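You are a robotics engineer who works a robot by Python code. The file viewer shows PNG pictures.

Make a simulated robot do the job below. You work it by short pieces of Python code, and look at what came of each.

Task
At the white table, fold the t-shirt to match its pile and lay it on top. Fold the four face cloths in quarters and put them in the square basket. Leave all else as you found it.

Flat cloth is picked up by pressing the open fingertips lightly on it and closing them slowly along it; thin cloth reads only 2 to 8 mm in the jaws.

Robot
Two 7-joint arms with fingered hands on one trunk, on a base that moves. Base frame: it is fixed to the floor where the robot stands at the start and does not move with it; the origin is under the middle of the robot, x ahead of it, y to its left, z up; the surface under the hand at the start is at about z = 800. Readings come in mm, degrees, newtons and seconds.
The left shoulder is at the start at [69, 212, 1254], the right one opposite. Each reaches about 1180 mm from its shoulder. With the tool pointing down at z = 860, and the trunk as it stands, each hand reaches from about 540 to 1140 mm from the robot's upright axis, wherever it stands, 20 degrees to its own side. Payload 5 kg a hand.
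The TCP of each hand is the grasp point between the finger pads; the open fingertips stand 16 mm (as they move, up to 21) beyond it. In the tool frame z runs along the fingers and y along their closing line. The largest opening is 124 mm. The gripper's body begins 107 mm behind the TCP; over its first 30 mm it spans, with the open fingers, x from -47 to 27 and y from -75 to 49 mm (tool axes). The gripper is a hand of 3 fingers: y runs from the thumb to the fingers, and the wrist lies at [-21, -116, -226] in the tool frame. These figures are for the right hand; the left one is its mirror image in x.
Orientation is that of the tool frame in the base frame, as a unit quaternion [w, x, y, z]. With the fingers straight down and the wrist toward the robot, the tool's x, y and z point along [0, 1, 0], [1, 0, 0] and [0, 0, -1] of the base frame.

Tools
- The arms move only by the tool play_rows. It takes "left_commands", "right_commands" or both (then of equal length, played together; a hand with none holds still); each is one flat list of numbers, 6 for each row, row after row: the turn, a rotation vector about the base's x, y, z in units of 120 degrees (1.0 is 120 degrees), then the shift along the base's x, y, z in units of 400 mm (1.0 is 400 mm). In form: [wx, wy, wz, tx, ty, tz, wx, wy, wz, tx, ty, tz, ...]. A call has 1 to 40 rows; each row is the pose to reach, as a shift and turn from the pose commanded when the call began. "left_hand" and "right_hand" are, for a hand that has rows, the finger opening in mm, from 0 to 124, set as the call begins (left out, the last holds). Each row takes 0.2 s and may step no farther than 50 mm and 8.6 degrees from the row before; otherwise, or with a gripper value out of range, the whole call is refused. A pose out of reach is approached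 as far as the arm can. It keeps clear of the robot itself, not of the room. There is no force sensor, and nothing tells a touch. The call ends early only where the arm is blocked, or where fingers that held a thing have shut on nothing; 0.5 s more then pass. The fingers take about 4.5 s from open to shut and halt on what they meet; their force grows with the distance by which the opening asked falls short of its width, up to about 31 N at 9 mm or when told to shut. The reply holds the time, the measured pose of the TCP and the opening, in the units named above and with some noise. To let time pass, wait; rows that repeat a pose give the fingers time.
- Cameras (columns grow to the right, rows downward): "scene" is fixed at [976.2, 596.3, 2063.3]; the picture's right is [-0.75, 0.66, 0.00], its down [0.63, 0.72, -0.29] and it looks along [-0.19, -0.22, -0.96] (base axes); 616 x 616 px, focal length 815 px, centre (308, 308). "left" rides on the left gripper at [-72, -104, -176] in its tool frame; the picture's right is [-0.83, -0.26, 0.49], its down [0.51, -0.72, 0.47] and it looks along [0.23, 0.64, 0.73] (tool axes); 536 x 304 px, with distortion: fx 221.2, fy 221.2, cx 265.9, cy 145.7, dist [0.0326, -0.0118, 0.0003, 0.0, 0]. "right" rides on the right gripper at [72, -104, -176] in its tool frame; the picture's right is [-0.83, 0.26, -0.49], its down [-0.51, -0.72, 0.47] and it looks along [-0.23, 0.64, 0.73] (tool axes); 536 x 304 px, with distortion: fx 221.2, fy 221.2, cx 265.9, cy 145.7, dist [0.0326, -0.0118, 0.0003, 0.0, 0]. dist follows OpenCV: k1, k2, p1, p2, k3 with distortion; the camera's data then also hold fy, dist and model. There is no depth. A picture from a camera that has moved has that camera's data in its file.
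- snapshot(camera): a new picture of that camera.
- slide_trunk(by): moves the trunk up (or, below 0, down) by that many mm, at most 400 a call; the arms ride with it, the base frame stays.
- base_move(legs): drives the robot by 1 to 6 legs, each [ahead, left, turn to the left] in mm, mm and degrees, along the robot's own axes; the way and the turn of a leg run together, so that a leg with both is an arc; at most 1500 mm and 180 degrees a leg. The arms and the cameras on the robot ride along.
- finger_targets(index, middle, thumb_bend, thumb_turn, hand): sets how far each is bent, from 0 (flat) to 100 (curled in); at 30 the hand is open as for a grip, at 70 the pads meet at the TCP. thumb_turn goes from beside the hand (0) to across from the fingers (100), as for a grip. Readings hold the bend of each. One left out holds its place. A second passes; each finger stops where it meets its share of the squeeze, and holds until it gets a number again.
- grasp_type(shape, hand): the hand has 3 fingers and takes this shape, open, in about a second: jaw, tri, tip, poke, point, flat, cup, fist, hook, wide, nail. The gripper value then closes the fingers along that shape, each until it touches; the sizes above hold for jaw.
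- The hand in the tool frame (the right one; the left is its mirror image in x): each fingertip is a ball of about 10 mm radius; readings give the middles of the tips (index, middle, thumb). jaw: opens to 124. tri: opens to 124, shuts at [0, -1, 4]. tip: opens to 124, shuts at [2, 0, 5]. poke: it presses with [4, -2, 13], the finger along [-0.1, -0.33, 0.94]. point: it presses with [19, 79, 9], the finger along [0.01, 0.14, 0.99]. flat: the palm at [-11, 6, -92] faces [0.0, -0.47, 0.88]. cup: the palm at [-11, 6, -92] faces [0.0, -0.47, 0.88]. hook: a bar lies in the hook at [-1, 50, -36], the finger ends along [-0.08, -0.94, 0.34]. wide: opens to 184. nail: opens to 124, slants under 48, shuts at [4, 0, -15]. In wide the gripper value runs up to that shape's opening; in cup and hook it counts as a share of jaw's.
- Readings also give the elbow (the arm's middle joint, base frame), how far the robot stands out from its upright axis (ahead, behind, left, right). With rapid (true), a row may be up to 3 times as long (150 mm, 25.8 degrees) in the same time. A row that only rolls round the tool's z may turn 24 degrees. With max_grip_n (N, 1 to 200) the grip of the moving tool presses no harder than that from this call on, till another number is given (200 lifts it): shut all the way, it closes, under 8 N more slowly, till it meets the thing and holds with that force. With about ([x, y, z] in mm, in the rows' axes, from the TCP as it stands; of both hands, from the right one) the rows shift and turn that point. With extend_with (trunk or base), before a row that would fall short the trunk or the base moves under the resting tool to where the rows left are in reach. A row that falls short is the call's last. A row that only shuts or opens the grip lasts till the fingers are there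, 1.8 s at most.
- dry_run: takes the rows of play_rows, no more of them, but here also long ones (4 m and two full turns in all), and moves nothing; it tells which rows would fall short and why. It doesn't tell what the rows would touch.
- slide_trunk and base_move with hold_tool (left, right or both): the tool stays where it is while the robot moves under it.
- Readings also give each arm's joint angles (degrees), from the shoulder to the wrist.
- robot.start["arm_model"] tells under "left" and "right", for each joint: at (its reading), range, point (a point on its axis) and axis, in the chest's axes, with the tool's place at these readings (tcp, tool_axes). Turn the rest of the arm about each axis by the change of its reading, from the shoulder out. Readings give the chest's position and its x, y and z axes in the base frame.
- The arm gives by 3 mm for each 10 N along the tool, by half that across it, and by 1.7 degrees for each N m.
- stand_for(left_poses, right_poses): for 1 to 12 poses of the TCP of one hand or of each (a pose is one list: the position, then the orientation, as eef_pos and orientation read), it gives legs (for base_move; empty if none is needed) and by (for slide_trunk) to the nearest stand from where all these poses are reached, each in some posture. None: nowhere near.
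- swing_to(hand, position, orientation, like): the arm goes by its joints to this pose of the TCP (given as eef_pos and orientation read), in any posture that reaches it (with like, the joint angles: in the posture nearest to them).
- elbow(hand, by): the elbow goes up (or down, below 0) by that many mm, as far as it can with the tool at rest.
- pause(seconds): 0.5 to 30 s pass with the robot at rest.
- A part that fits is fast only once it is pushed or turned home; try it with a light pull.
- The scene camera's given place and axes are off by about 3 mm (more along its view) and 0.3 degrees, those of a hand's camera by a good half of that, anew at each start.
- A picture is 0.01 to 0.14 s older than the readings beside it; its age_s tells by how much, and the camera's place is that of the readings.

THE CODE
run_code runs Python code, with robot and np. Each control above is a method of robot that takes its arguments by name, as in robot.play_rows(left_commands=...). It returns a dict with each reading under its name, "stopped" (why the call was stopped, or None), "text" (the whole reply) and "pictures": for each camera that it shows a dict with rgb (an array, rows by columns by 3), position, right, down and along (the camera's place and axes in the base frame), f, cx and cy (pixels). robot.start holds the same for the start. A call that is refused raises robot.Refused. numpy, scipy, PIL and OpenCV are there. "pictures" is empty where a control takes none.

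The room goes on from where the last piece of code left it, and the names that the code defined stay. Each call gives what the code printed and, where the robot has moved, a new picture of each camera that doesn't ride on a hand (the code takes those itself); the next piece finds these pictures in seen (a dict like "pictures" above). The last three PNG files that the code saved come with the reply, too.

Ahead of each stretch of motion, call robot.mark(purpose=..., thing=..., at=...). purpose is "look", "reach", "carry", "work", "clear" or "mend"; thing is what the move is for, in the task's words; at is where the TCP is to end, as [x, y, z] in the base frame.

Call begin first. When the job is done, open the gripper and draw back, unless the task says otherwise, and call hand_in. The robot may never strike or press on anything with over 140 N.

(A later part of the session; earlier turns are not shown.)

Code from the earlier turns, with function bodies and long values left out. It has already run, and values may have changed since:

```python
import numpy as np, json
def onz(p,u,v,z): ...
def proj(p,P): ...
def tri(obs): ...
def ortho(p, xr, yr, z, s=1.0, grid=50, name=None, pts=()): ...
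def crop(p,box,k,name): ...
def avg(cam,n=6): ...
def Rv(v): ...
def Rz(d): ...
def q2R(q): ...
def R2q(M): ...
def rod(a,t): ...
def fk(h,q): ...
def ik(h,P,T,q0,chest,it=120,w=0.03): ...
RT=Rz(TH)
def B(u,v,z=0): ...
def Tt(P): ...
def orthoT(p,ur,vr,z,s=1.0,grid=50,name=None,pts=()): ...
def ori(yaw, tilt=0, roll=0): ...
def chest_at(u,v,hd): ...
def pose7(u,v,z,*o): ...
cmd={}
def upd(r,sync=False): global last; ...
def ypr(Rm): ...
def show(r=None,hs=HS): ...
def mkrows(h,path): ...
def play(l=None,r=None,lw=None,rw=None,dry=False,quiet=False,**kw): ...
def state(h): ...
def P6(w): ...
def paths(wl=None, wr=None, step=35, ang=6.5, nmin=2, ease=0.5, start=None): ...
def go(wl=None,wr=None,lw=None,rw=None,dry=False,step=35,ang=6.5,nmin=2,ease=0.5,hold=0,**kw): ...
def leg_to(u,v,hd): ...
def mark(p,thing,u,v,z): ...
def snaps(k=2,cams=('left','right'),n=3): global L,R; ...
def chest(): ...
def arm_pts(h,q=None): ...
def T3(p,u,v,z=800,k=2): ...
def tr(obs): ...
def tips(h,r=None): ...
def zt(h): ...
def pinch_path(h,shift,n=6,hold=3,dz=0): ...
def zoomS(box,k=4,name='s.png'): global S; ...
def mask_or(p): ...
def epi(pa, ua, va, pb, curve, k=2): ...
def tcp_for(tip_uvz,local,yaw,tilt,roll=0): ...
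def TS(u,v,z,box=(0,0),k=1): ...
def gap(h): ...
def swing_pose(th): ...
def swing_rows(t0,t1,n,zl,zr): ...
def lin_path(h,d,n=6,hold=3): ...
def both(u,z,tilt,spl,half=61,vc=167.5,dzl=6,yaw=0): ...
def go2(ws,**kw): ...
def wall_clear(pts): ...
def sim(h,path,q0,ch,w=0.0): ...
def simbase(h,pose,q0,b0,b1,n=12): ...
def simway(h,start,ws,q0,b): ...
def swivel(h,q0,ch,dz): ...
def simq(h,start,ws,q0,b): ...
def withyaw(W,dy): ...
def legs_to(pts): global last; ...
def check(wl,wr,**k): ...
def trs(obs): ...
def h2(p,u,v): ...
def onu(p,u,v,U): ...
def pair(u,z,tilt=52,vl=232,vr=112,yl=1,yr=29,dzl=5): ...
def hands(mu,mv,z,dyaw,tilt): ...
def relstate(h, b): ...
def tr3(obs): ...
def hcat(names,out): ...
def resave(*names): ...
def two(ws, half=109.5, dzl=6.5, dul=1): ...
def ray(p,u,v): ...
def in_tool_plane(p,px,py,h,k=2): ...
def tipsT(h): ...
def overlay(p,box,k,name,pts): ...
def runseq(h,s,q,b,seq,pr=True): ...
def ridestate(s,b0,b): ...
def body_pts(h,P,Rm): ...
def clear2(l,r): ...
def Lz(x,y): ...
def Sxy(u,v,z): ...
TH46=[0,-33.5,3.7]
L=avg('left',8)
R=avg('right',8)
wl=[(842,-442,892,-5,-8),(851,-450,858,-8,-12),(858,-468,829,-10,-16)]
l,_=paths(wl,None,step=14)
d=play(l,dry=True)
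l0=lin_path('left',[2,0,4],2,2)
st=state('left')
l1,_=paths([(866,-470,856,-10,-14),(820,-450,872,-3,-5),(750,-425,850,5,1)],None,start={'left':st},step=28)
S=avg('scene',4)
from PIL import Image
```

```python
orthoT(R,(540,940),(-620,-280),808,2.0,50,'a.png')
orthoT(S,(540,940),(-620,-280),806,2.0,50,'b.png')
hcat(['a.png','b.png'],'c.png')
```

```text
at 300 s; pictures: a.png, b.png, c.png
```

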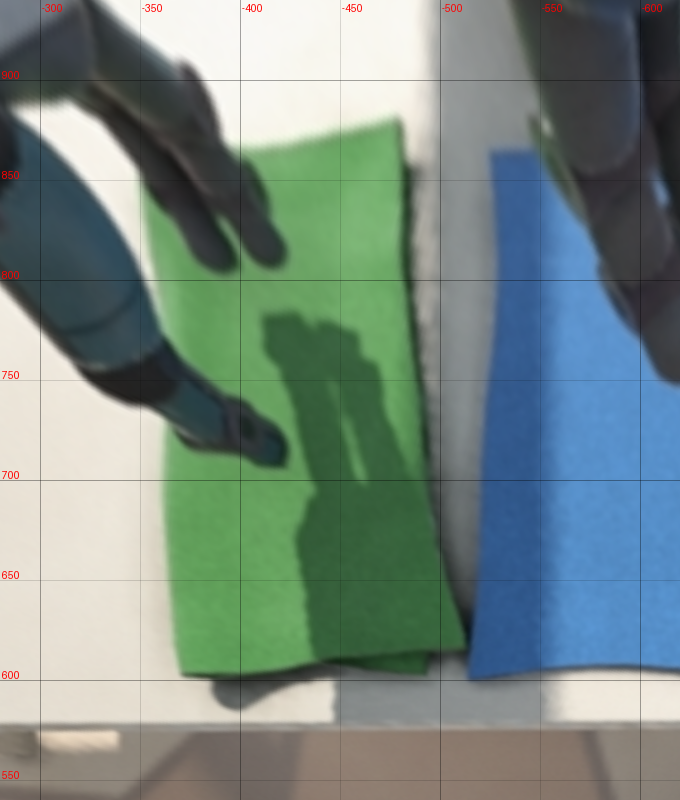

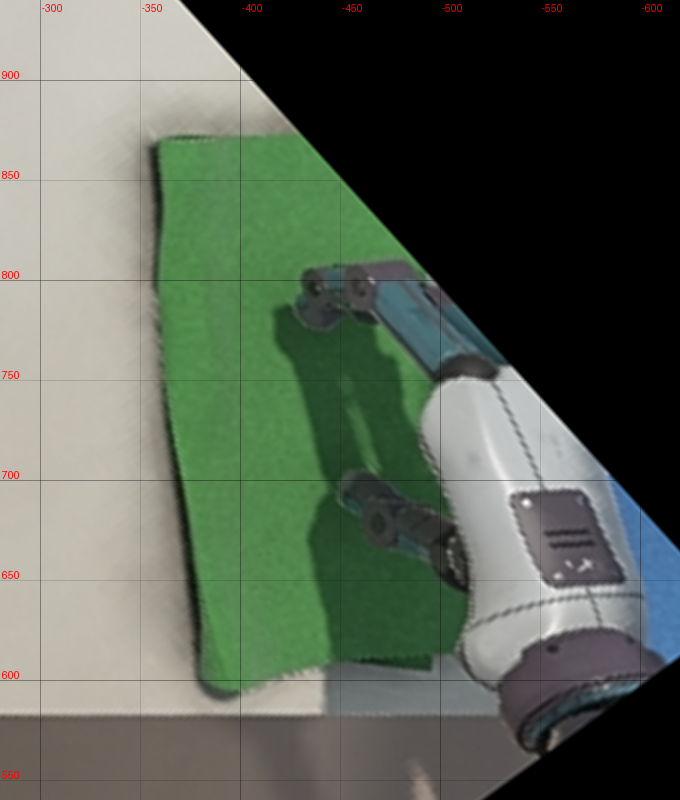

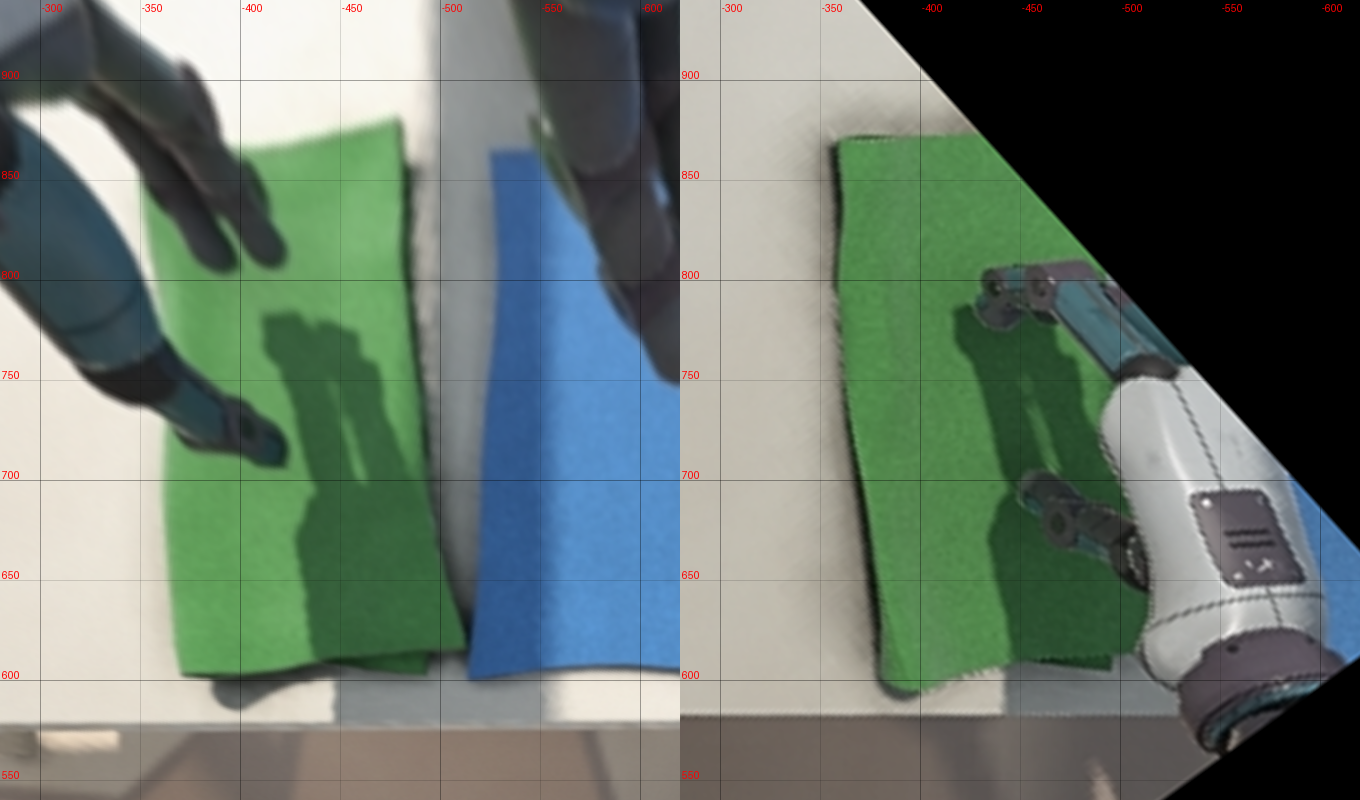

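```python
mark('work','green face cloth: slide its end to the table edge',697,-395,822.5)
x=go([(750,-425,830,5,1),(750,-425,822,5,1)],step=12,hold=1)
print(zt('left'))
x=go([(725,-405,822,2.5,1),(697,-395,822,0,1)],step=14,hold=1)
snaps()
orthoT(R,(500,900),(-580,-260),808,2.0,50,'a.png')
S=avg('scene',3)
orthoT(S,(500,900),(-580,-260),806,2.0,50,'b.png')
hcat(['a.png','b.png'],'c.png')
```

```text
t 300.9 stopped None robot [ -28. -517.] 0.2 chest z 1264.4
  left [ 751.4 -425.4  825.3] [ 5.1  1.1 -0.2] err [ 1.4 -0.4  3.3] w 67.3 bend [48.0, 48.0, 50.0, 100.0] 
     tips [[-7.5, 44.0, 5.0], [16.5, 43.8, 5.4], [-0.7, -46.2, 2.6]] q [ 92.  38. -84. 102.  33. -73.  76.]
[821.2, 820.7, 821.8]
t 302.5 stopped None robot [ -28. -517.] 0.2 chest z 1263.4
  left [ 698.5 -395.9  824.8] [0.  1.  0.1] err [ 1.5 -0.9  2.8] w 67.6 bend [48.0, 48.0, 49.0, 100.0] 
     tips [[-7.5, 44.0, 5.0], [16.5, 43.8, 5.4], [0.0, -44.1, 4.3]] q [ 91.  45. -86. 111.  33. -70.  74.]
at 303 s; pictures: scene, a.png, b.png, c.png
```

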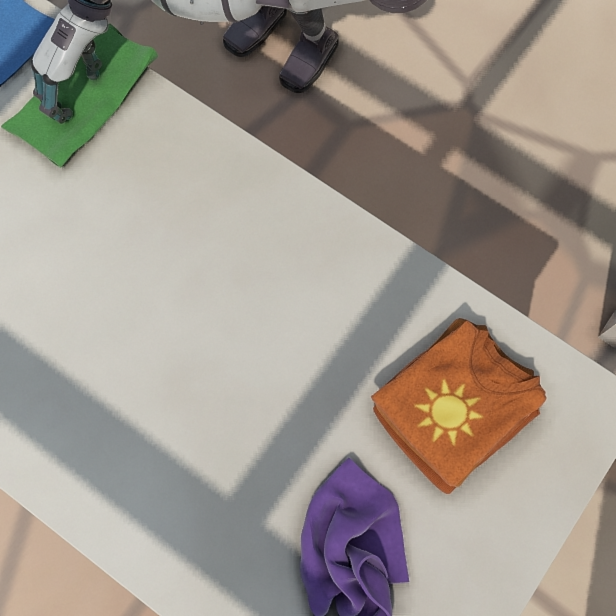

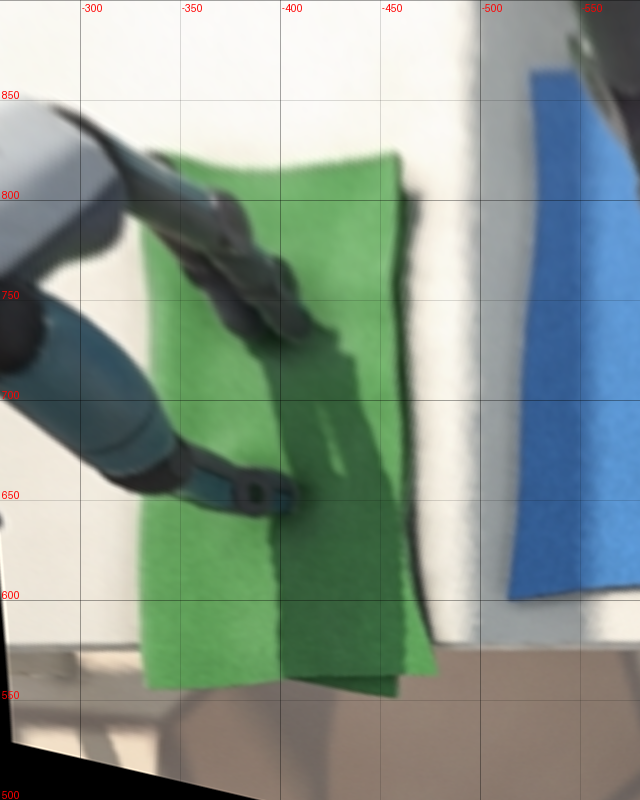

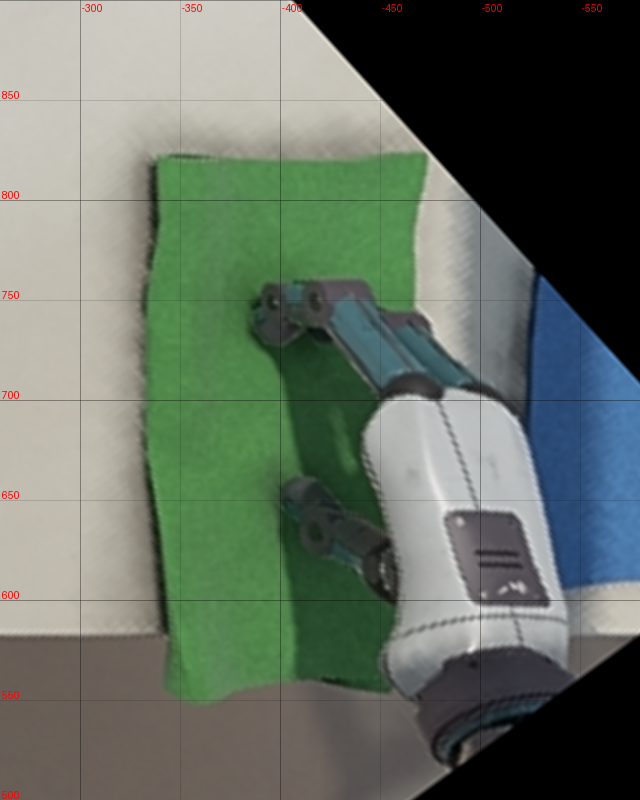

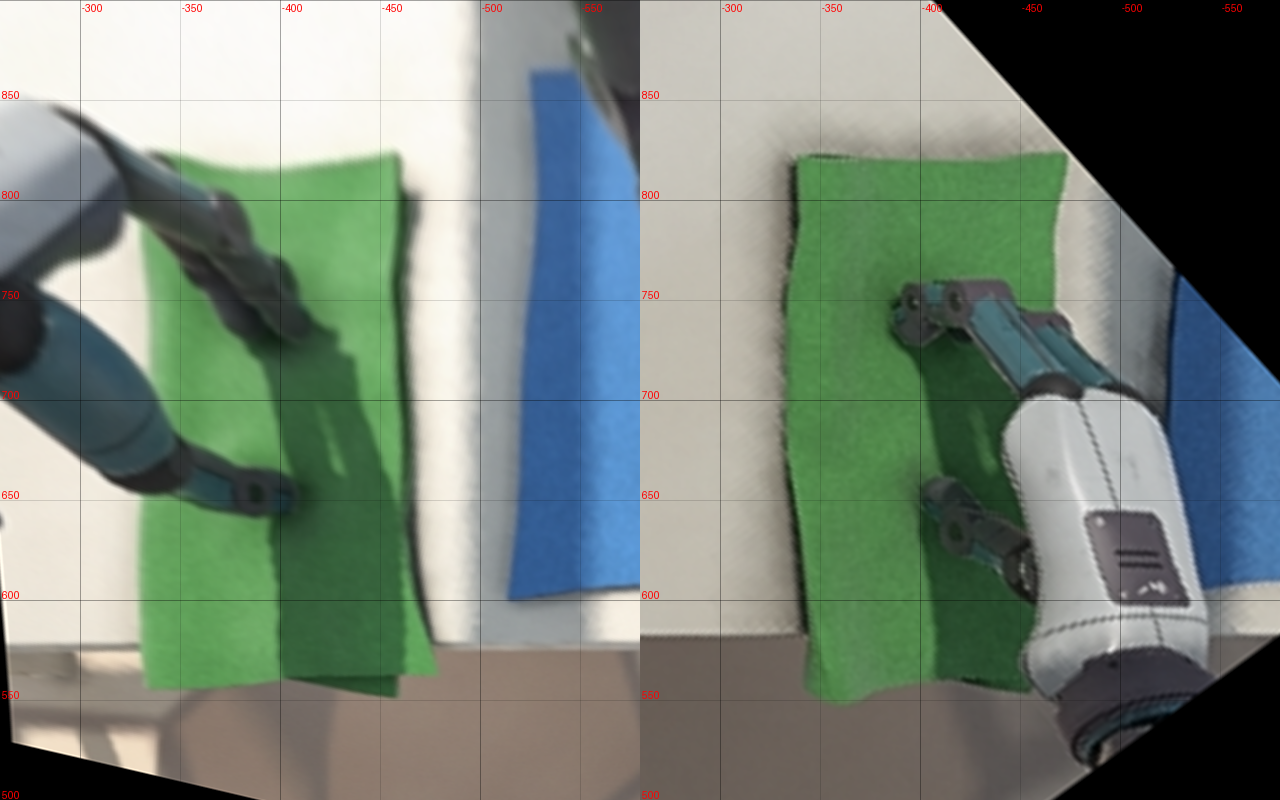

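```python
x=go([(688,-395,822,0,1)],step=6,hold=0)
vg=-416
pre=tcp_for((526,vg,779),TH46,0,56)
print(np.round(pre,1))
w=[(686,-396,845,0,4),(640,-404,868,0,24),(560,-413,862,0,46),(515,vg,835,0,55),pre]
check(w,None)
l,_=paths(w,None)
for P,Rm in l:
    t=[Tt(P+Rm@np.array(x)) for x in ([0,-33.5,3.7],[-7.5,33,5],[16.5,33,5])]
    print(Tt(P).round(),ypr(Rm).round(),'thumb',t[0].round(),'f',t[1].round())
print(clear2(l,[cmd['right']]))
go(w,None,dry=True)
```

```text
t 303.5 stopped None robot [ -28. -517.] 0.2 chest z 1263.4
  left [ 689.9 -395.7  824.8] [0.  1.  0.1] err [ 1.9 -0.7  2.8] w 62.5 bend [49.0, 50.0, 51.0, 100.0] 
     tips [[-7.8, 42.8, 5.2], [15.0, 41.4, 5.4], [-0.1, -40.7, 2.2]] q [ 91.  46. -85. 112.  32. -71.  74.]
[ 541.7 -416.   808.8    0.    56.     0. ]
left 10 err 0.0 wall 548 j4 133.0 q [  67.   47. -101.  124.  -59.  -90.  106.] elb [261.  22. 986.]
[ 686. -396.  844.] [ 0.  4. -0.] thumb [ 653. -396.  838.] f [ 719. -403.  842.]
[ 679. -398.  855.] [0. 9. 0.] thumb [ 646. -398.  847.] f [ 712. -405.  855.]
[ 663. -401.  864.] [ 0. 16. -0.] thumb [ 632. -401.  852.] f [ 696. -408.  868.]
[ 642. -404.  868.] [ 0. 23.  0.] thumb [ 612. -404.  851.] f [ 674. -411.  876.]
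[ 617. -407.  867.] [ 0. 31. -0.] thumb [ 591. -407.  847.] f [ 648. -415.  880.]
[ 588. -410.  865.] [ 0. 39. -0.] thumb [ 565. -410.  841.] f [ 617. -418.  882.]
[ 558. -413.  862.] [ 0. 46.  0.] thumb [ 538. -413.  835.] f [ 584. -421.  882.]
[ 521. -416.  844.] [ 0. 54. -0.] thumb [ 504. -416.  815.] f [ 545. -423.  868.]
[ 520. -416.  825.] [ 0. 56. -0.] thumb [ 504. -416.  795.] f [ 543. -424.  849.]
[ 542. -416.  809.] [-0. 56.  0.] thumb [ 526. -416.  779.] f [ 564. -424.  833.]
127
every row is in reach
left fingertips at the last pose, as now bent (base frame): [[649.0, -291.0, 842.0], [643.0, -269.0, 840.0], [600.0, -294.0, 774.0]]
at 304 s; pictures: scene
```

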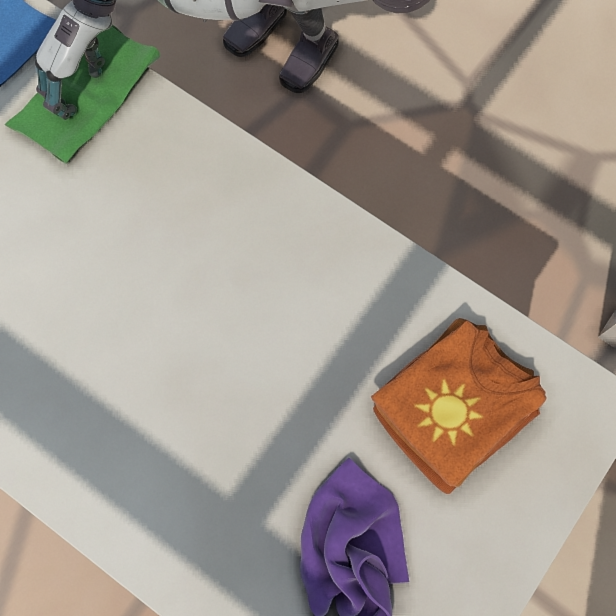

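```python
show()
print(state('left'),state('right'))
snaps()
S=avg('scene',3)
orthoT(R,(500,900),(-580,-260),808,2.0,50,'a.png')
orthoT(S,(500,900),(-580,-260),806,2.0,50,'b.png')
hcat(['a.png','b.png'],'c.png')
print([ (j['range']) for j in robot.start['arm_model']['left']['joints']] if 'joints' in robot.start['arm_model']['left'] else robot.start['arm_model']['left'])
```

```text
t 303.5 stopped None robot [ -28. -517.] 0.2 chest z 1263.4
  left [ 689.9 -395.7  824.8] [0.  1.  0.1] err [ 1.9 -0.7  2.8] w 62.5 bend [49.0, 50.0, 51.0, 100.0] 
     tips [[-7.8, 42.8, 5.2], [15.0, 41.4, 5.4], [-0.1, -40.7, 2.2]] q [ 91.  46. -85. 112.  32. -71.  74.]
  right [ 655.5 -655.8  940.4] [35. -5.  0.] err [ 0.5 -0.8  0.4] w 40.2 bend [57.0, 57.0, 58.0, 100.0] 
     tips [[8.3, 29.6, 5.1], [-14.9, 30.0, 5.3], [0.1, -30.5, 2.6]] q [ 125.   52. -112.  115.   70.  -47.   36.]
[ 6.88000000e+02 -3.95000000e+02  8.22000000e+02  9.85826843e-17
  1.00000000e+00  5.82399293e-18] [ 655. -655.  940.   35.   -5.    0.]
{'at': [6.73, 49.54, 45.68, 126.27, 62.99, -89.56, 4.26], 'range': [[-66.0, 170.0], [-23.0, 147.0], [-147.0, 147.0], [2.0, 144.0], [-164.0, 164.0], [-115.0, 115.0], [-172.0, 172.0]], 'point': [[20.0, 127.9, 0.0], [20.0, 211.7, 0.0], [30.9, 320.9, -92.5], [79.0, 592.4, -286.0], [160.0, 613.6, -166.6], [299.0, 590.8, 98.6], [348.0, 590.8, 73.4]], 'axis': [[0.0, -1.0, 0.0], [0.9931, 0.0, 0.1172], [-0.076, -0.7608, 0.6445], [0.7728, -0.4534, -0.4441], [-0.463, 0.0757, -0.8831], [-0.0357, -0.9971, -0.0668], [-0.8892, 0.0012, 0.4576]], 'slides': [False, False, False, False, False, False, False], 'tcp': [501.3, 569.3, -54.2], 'tool_axes': [[0.0017, 1.0, 0.0008], [0.9005, -0.0019, 0.4348], [0.4348, -0.0001, -0.9005]]}
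at 304 s; pictures: a.png, b.png, c.png
```

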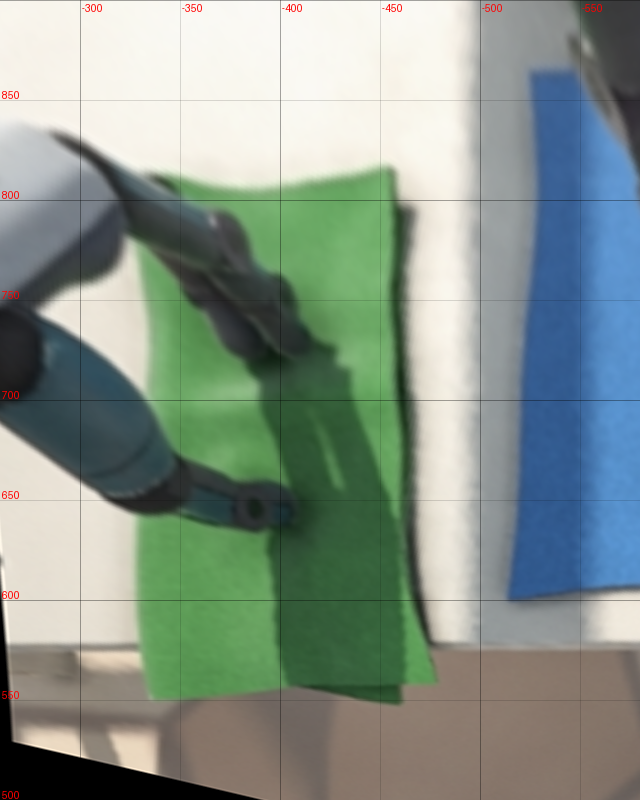

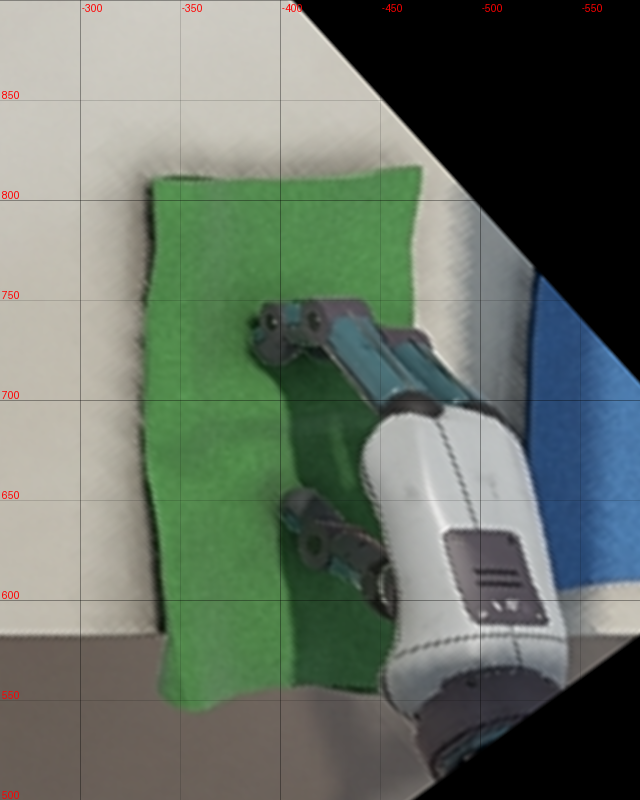

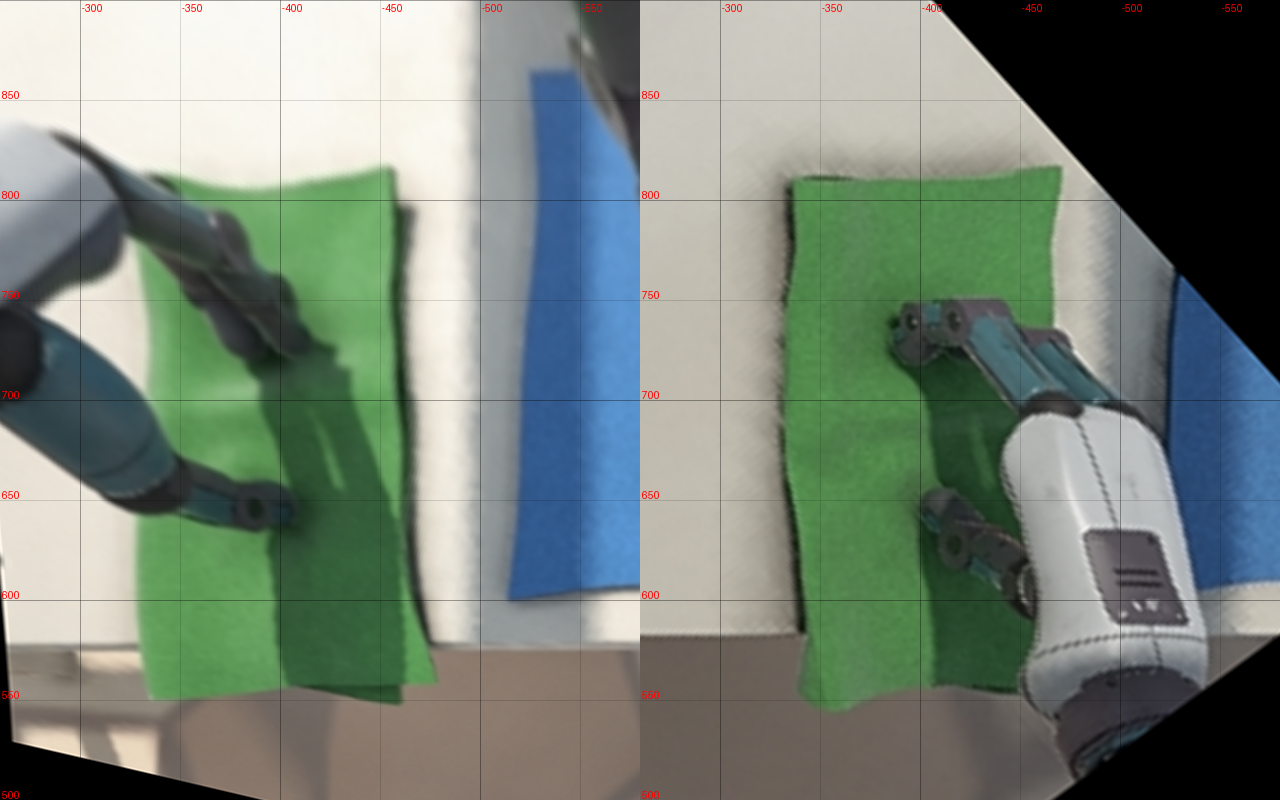

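```python
vg=-416
pre=tcp_for((526,vg,779),TH46,0,56)
mark('reach','green face cloth: its overhanging end',*pre[:3])
x=go([(687,-395,842,0,2)],step=14,quiet=True)
x=go([(640,-404,866,0,24),(560,-413,862,0,46),(517,vg,836,0,55),pre],lw=46)
snaps()
print(tipsT('left').round(1))
overlay(L,(150,60,400,304),4,'a.png',tips('left'))
```

```text
t 307.1 stopped None robot [ -28. -517.] 0.2 chest z 1263.0
  left [ 542.4 -416.3  809.1] [-0.4 56.   0.3] err [ 0.7 -0.3  0.3] w 44.5 bend [55.0, 55.0, 57.0, 100.0] 
     tips [[-7.9, 32.0, 4.9], [15.1, 33.3, 5.4], [-0.1, -34.7, 4.1]] q [  67.   47. -101.  124.  -59.  -90.  105.]
[[ 564.3 -424.3  832.8]
 [ 565.5 -401.3  833.7]
 [ 526.3 -416.2  778.1]]
at 307 s; pictures: scene, left.png, right.png, a.png
```

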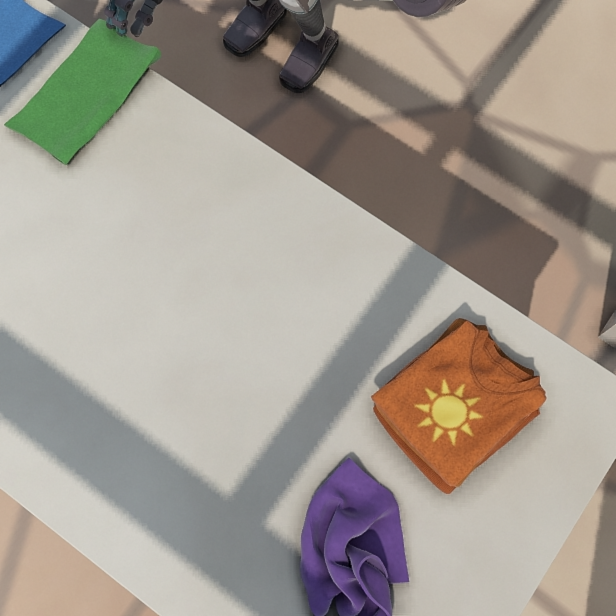

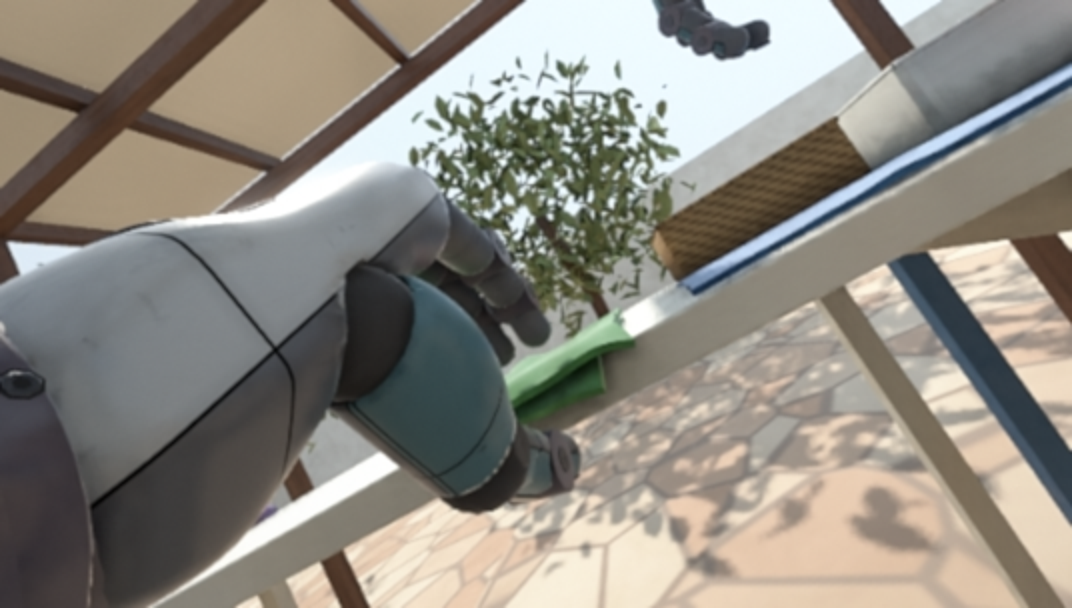

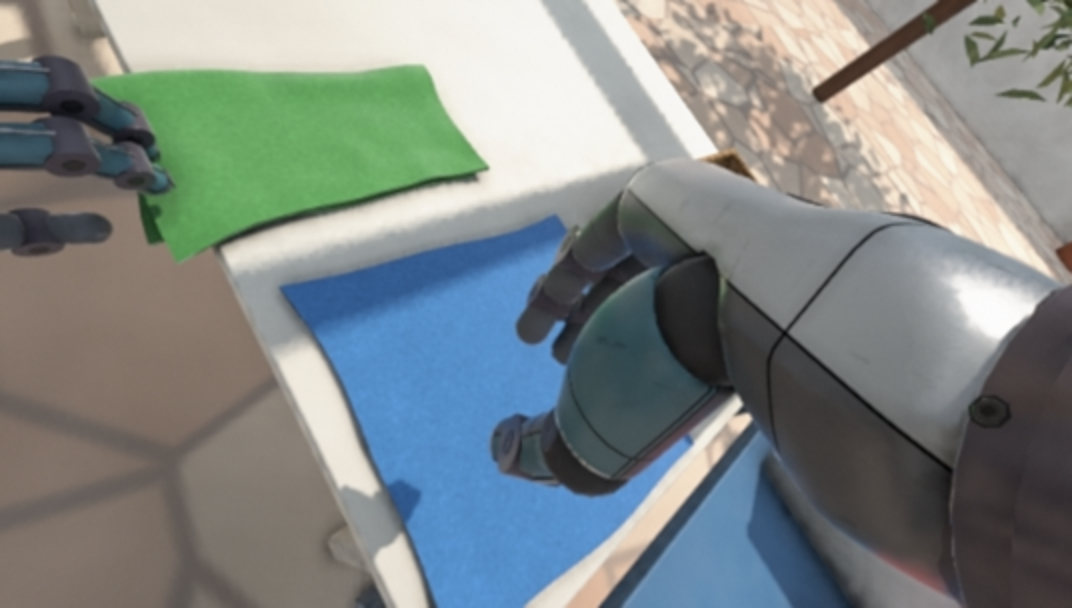

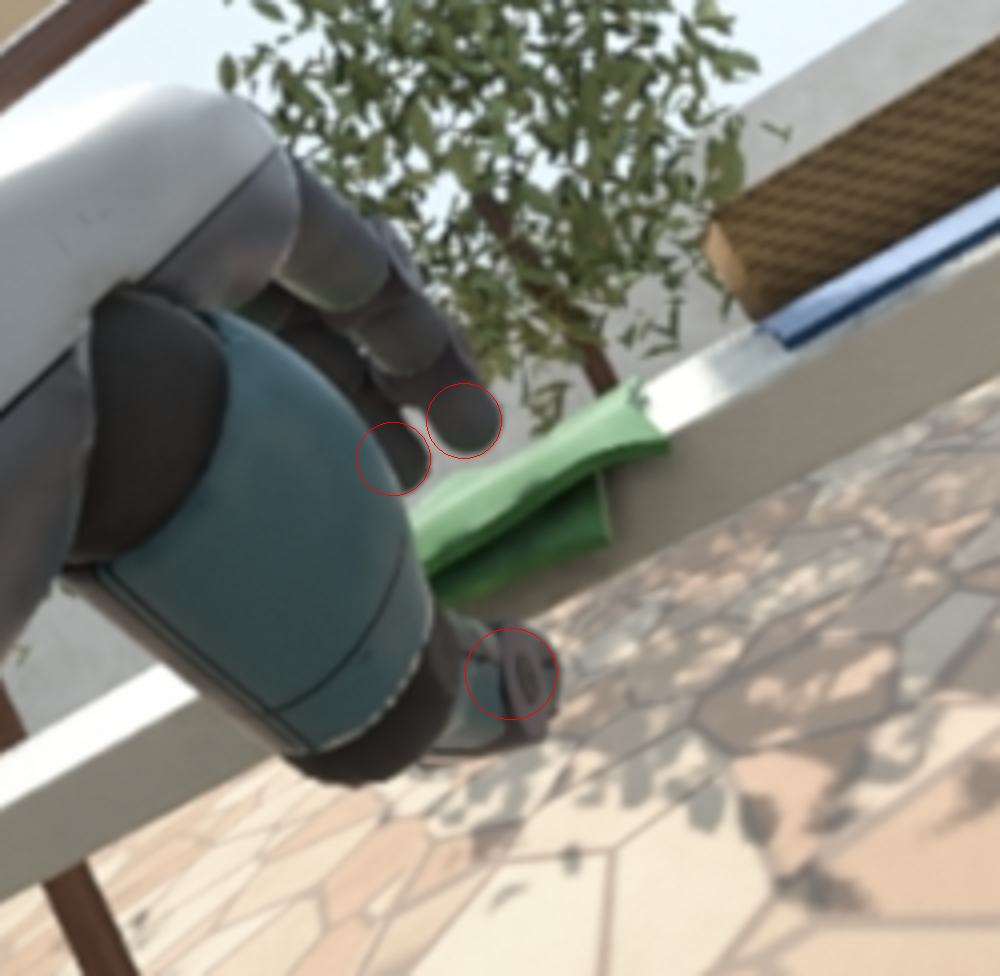

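```python
print(tr([(L,604,391),(R,148,243)]), tr([(L,634,343),(R,178,261)]))
crop(R,(40,60,140,150),9,'a.png')
for u in (550,555,560):
    for (px,py) in ((560,410),(530,422),(530,395)):
        p=L; o,dv=ray(p,(px-.5)/2,(py-.5)/2) if isinstance(ray(p,1,1),tuple) else (p['position'],ray(p,(px-.5)/2,(py-.5)/2))
        o=Tt(np.array(o,float)); dv=RT.T@dv; print(u,(px,py),(o+dv*(u-o[0])/dv[0]).round(1))
```

```text
(array([ 546.1, -447.8,  788.8]), [2.5, 2.5]) (array([ 555.9, -470.9,  800.4]), [3.1, 3.1])
550 (560, 410) [ 550.  -421.   791.2]
550 (530, 422) [ 550.  -404.2  792.9]
550 (530, 395) [ 550.  -411.1  804.5]
555 (560, 410) [ 555.  -419.4  790.5]
555 (530, 422) [ 555.  -402.2  792.2]
555 (530, 395) [ 555.  -409.3  804.1]
560 (560, 410) [ 560.  -417.8  789.8]
560 (530, 422) [ 560.  -400.3  791.6]
560 (530, 395) [ 560.  -407.5  803.7]
at 307 s; pictures: a.png
```

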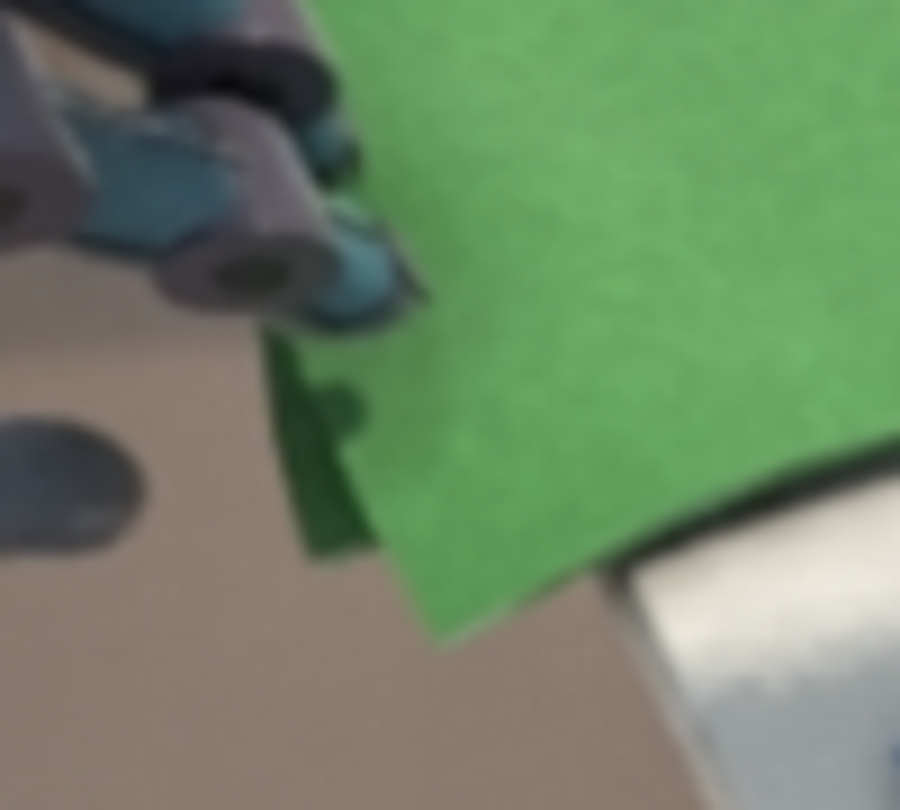

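```python
w=[tcp_for((548,vg,774),TH46,0,61),tcp_for((564,vg,779),TH46,0,62),tcp_for((566,vg,801),TH46,0,62),tcp_for((570,vg,812),TH46,0,62)]
print(np.round(w,1))
mark('reach','green face cloth: its overhanging end',*w[-1][:3])
x=go(w,step=14)
print(tipsT('left').round(1))
snaps()
overlay(L,(150,60,400,304),4,'a.png',tips('left'))
crop(R,(20,20,180,150),6,'b.png')
```

```text
[[ 561.  -416.   805.1    0.    61.     0. ]
 [ 576.5 -416.   810.3    0.    62.     0. ]
 [ 578.5 -416.   832.3    0.    62.     0. ]
 [ 582.5 -416.   843.3    0.    62.     0. ]]
t 308.5 stopped None robot [ -28. -517.] 0.2 chest z 1262.9
  left [ 583.2 -416.7  843.2] [-0.4 61.7  0.4] err [ 0.8 -0.7 -0.1] w 44.5 bend [55.0, 55.0, 57.0, 100.0] 
     tips [[-7.9, 32.0, 4.9], [15.1, 33.3, 5.4], [-0.1, -34.7, 4.1]] q [  70.   47. -100.  122.  -61.  -88.  106.]
[[ 602.7 -424.7  869. ]
 [ 603.8 -401.7  870. ]
 [ 570.4 -416.7  810.7]]
at 309 s; pictures: scene, right.png, a.png, b.png
```

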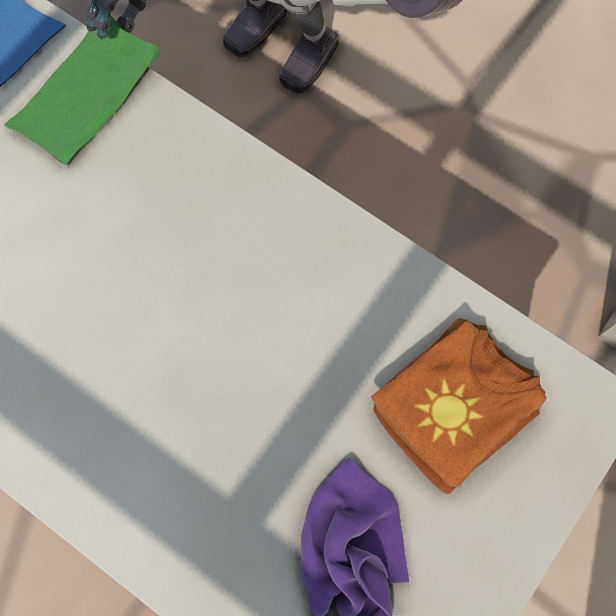

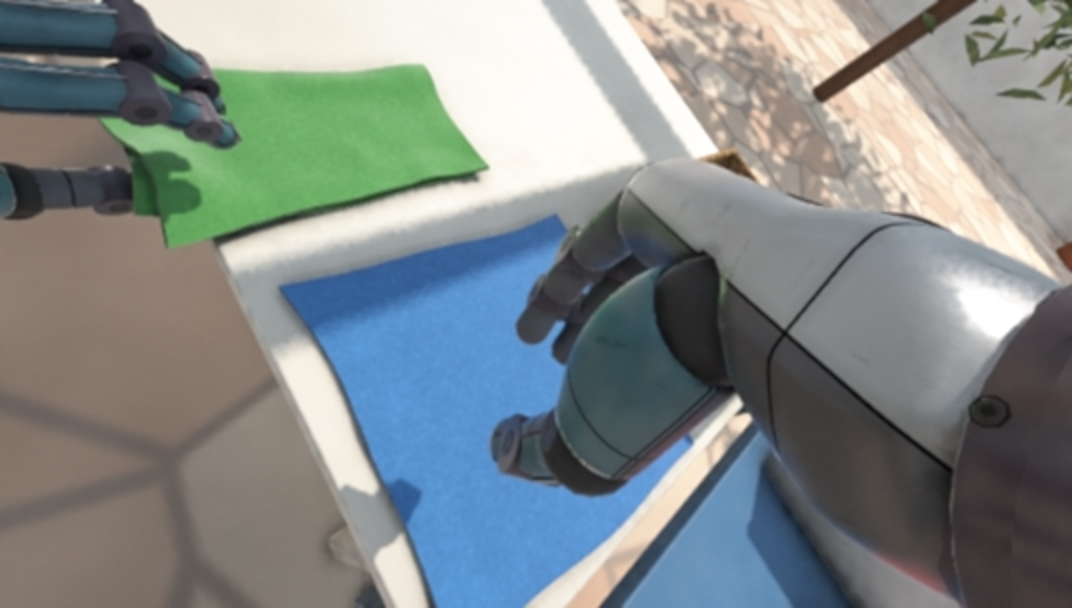

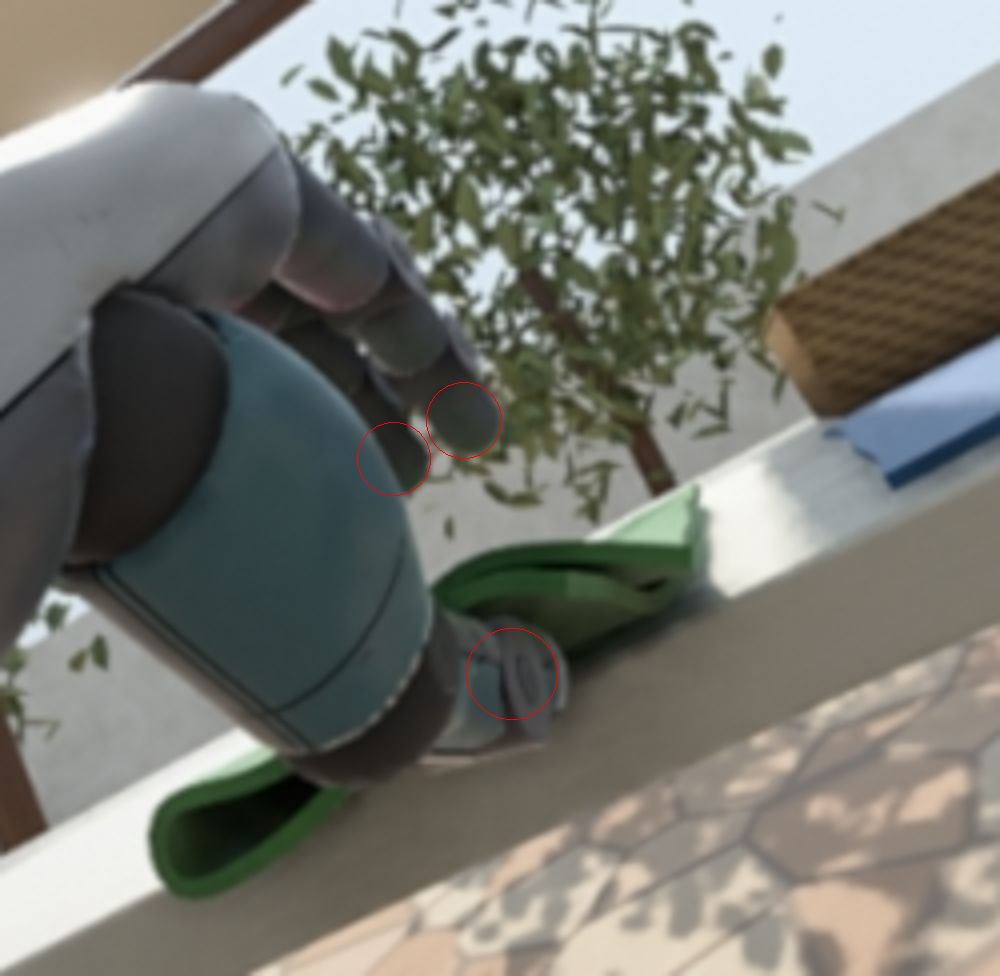

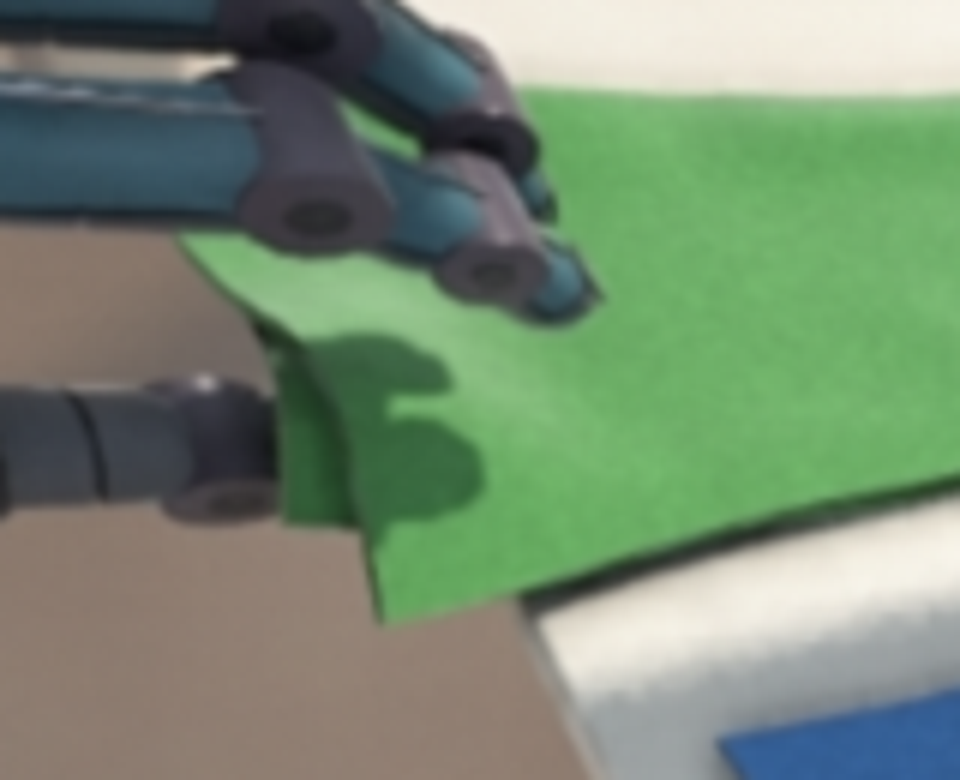

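```python
x=play(lin_path('left',[-2,1,-15],5,3),lw=0)
print(tipsT('left').round(1),gap('left'))
snaps()
overlay(L,(150,60,400,304),4,'a.png',tips('left'))
crop(R,(20,20,180,150),6,'b.png')
S=avg('scene',3)
orthoT(R,(500,900),(-580,-260),808,2.0,50,'c1.png')
orthoT(S,(500,900),(-580,-260),806,2.0,50,'c2.png')
hcat(['c1.png','c2.png'],'c.png')
```

```text
t 310.7 stopped None robot [ -28. -517.] 0.2 chest z 1263.0
  left [ 577.5 -416.4  828.4] [-0.3 61.4  0.3] err [-3.  -1.4  0.1] w 0.0 bend [68.0, 70.0, 70.0, 100.0] 
     tips [[-6.9, 8.9, 5.7], [14.0, 6.5, 6.2], [0.1, -15.1, 5.3]] q [  69.   47. -100.  121.  -62.  -88.  107.]
[[ 586.7 -423.3  833.5]
 [ 586.  -402.4  831.2]
 [ 574.9 -416.2  812.6]] [25.  25.7]
at 312 s; pictures: scene, c1.png, c2.png, c.png
```

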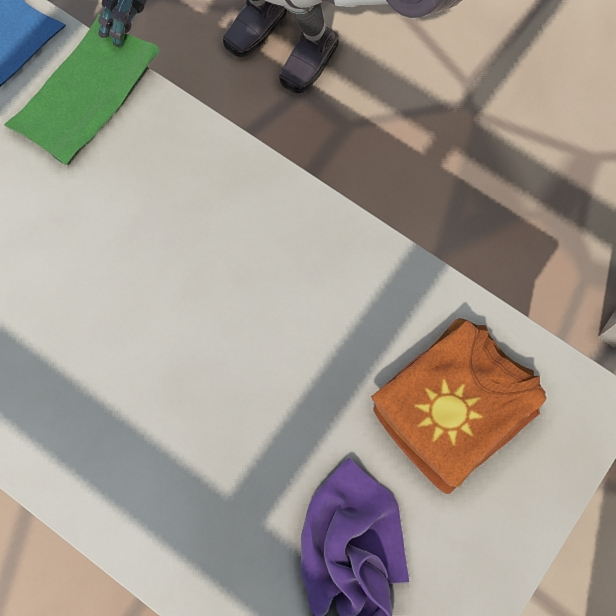

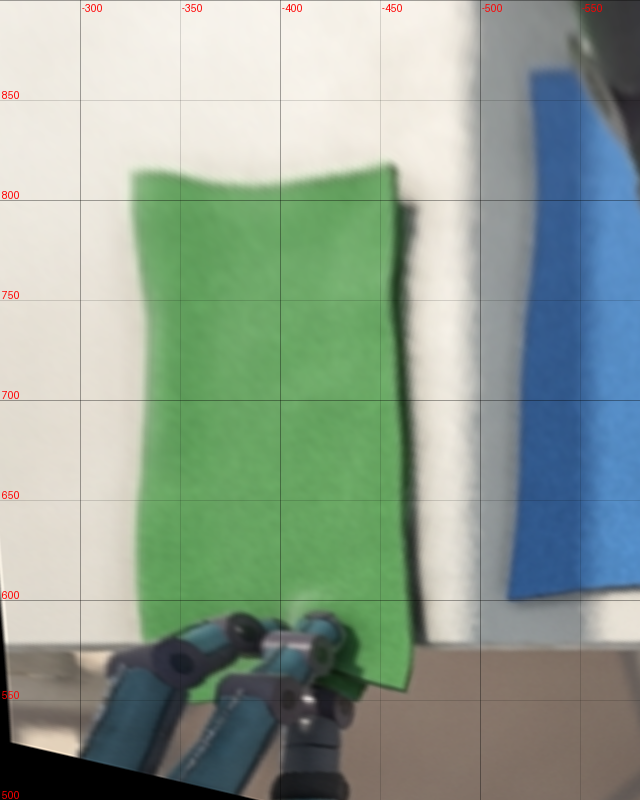

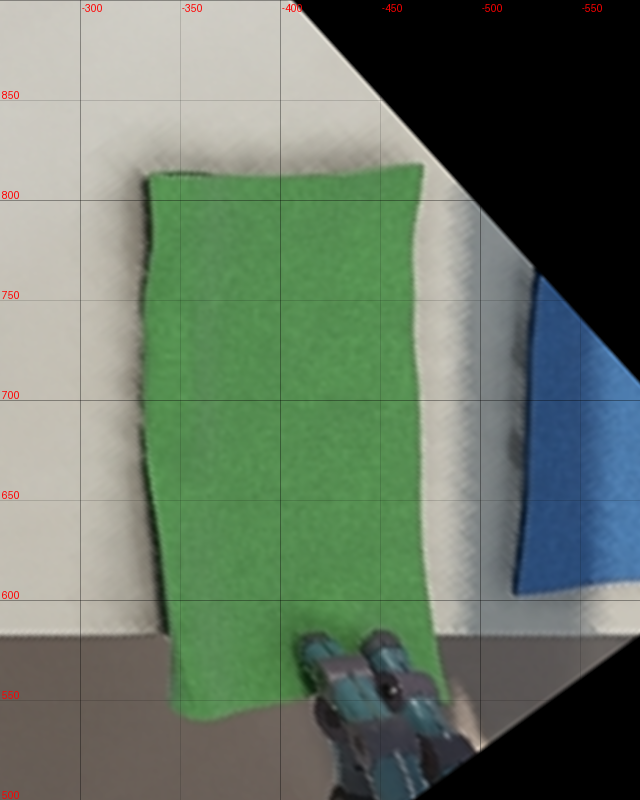

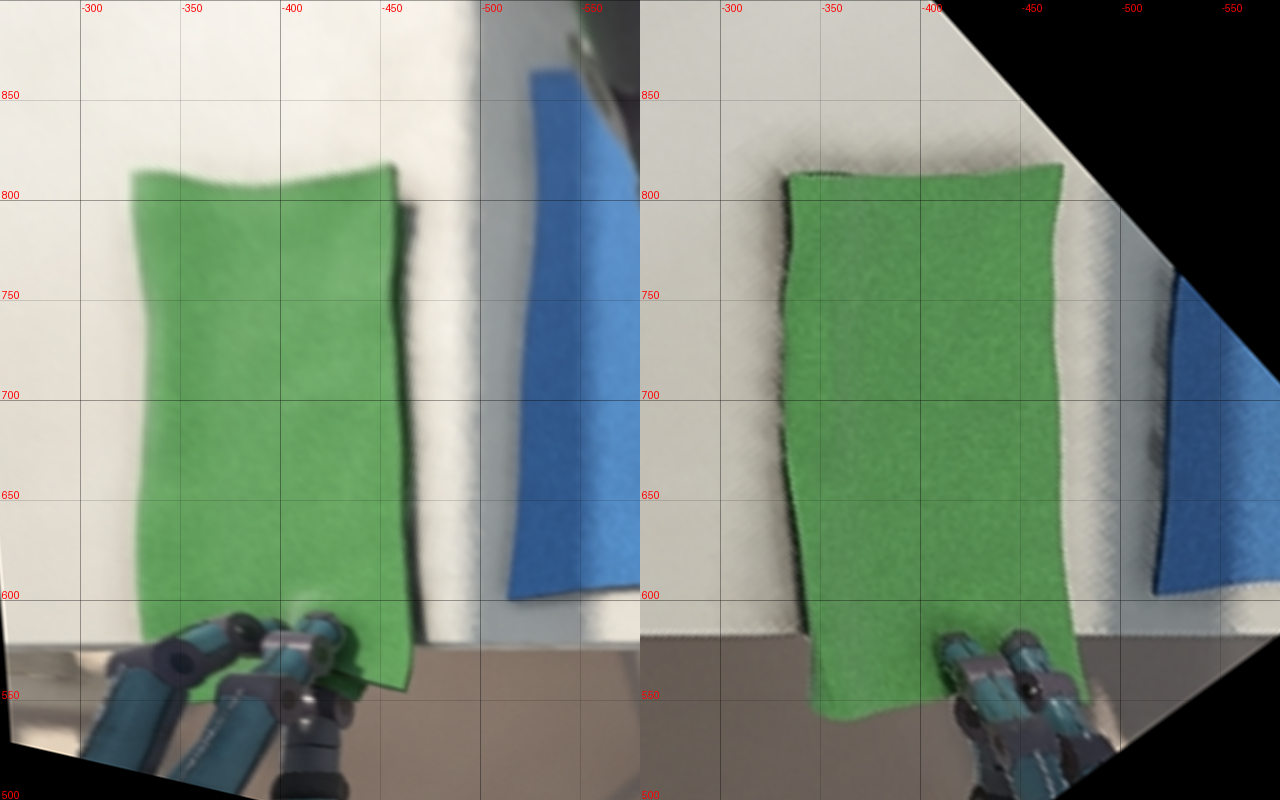

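```python
mark('work','green face cloth: second fold',790,vg,836)
w=[(581,vg,848,0,59),(600,vg,884,0,48),(640,vg,915,0,32),(690,vg,922,0,15),(725,vg,912,0,3)]
check(w,None)
x=go(w,step=24,ang=6)
print(gap('left'))
snaps()
S=avg('scene',3)
crop(R,(20,0,280,150),4,'b.png')
crop(S,(0,0,200,200),5,'c.png')
```

```text
left 10 err 0.0 wall 554 j4 132.0 q [ 96.  43. -81. 111.  38. -76.  71.] elb [ 389.   -4. 1132.]
t 314.2 stopped None robot [ -28. -517.] 0.2 chest z 1263.0
  left [ 726. -417.  912.] [-0.2  2.9 -0.3] err [ 1. -1.  0.] w 0.0 bend [70.0, 71.0, 70.0, 100.0] 
     tips [[-10.0, 5.6, 5.1], [18.2, 1.3, 3.3], [0.5, -12.7, 4.9]] q [ 96.  43. -81. 111.  38. -75.  71.]
[21.1 22.6]
at 314 s; pictures: scene, right.png, b.png, c.png
```

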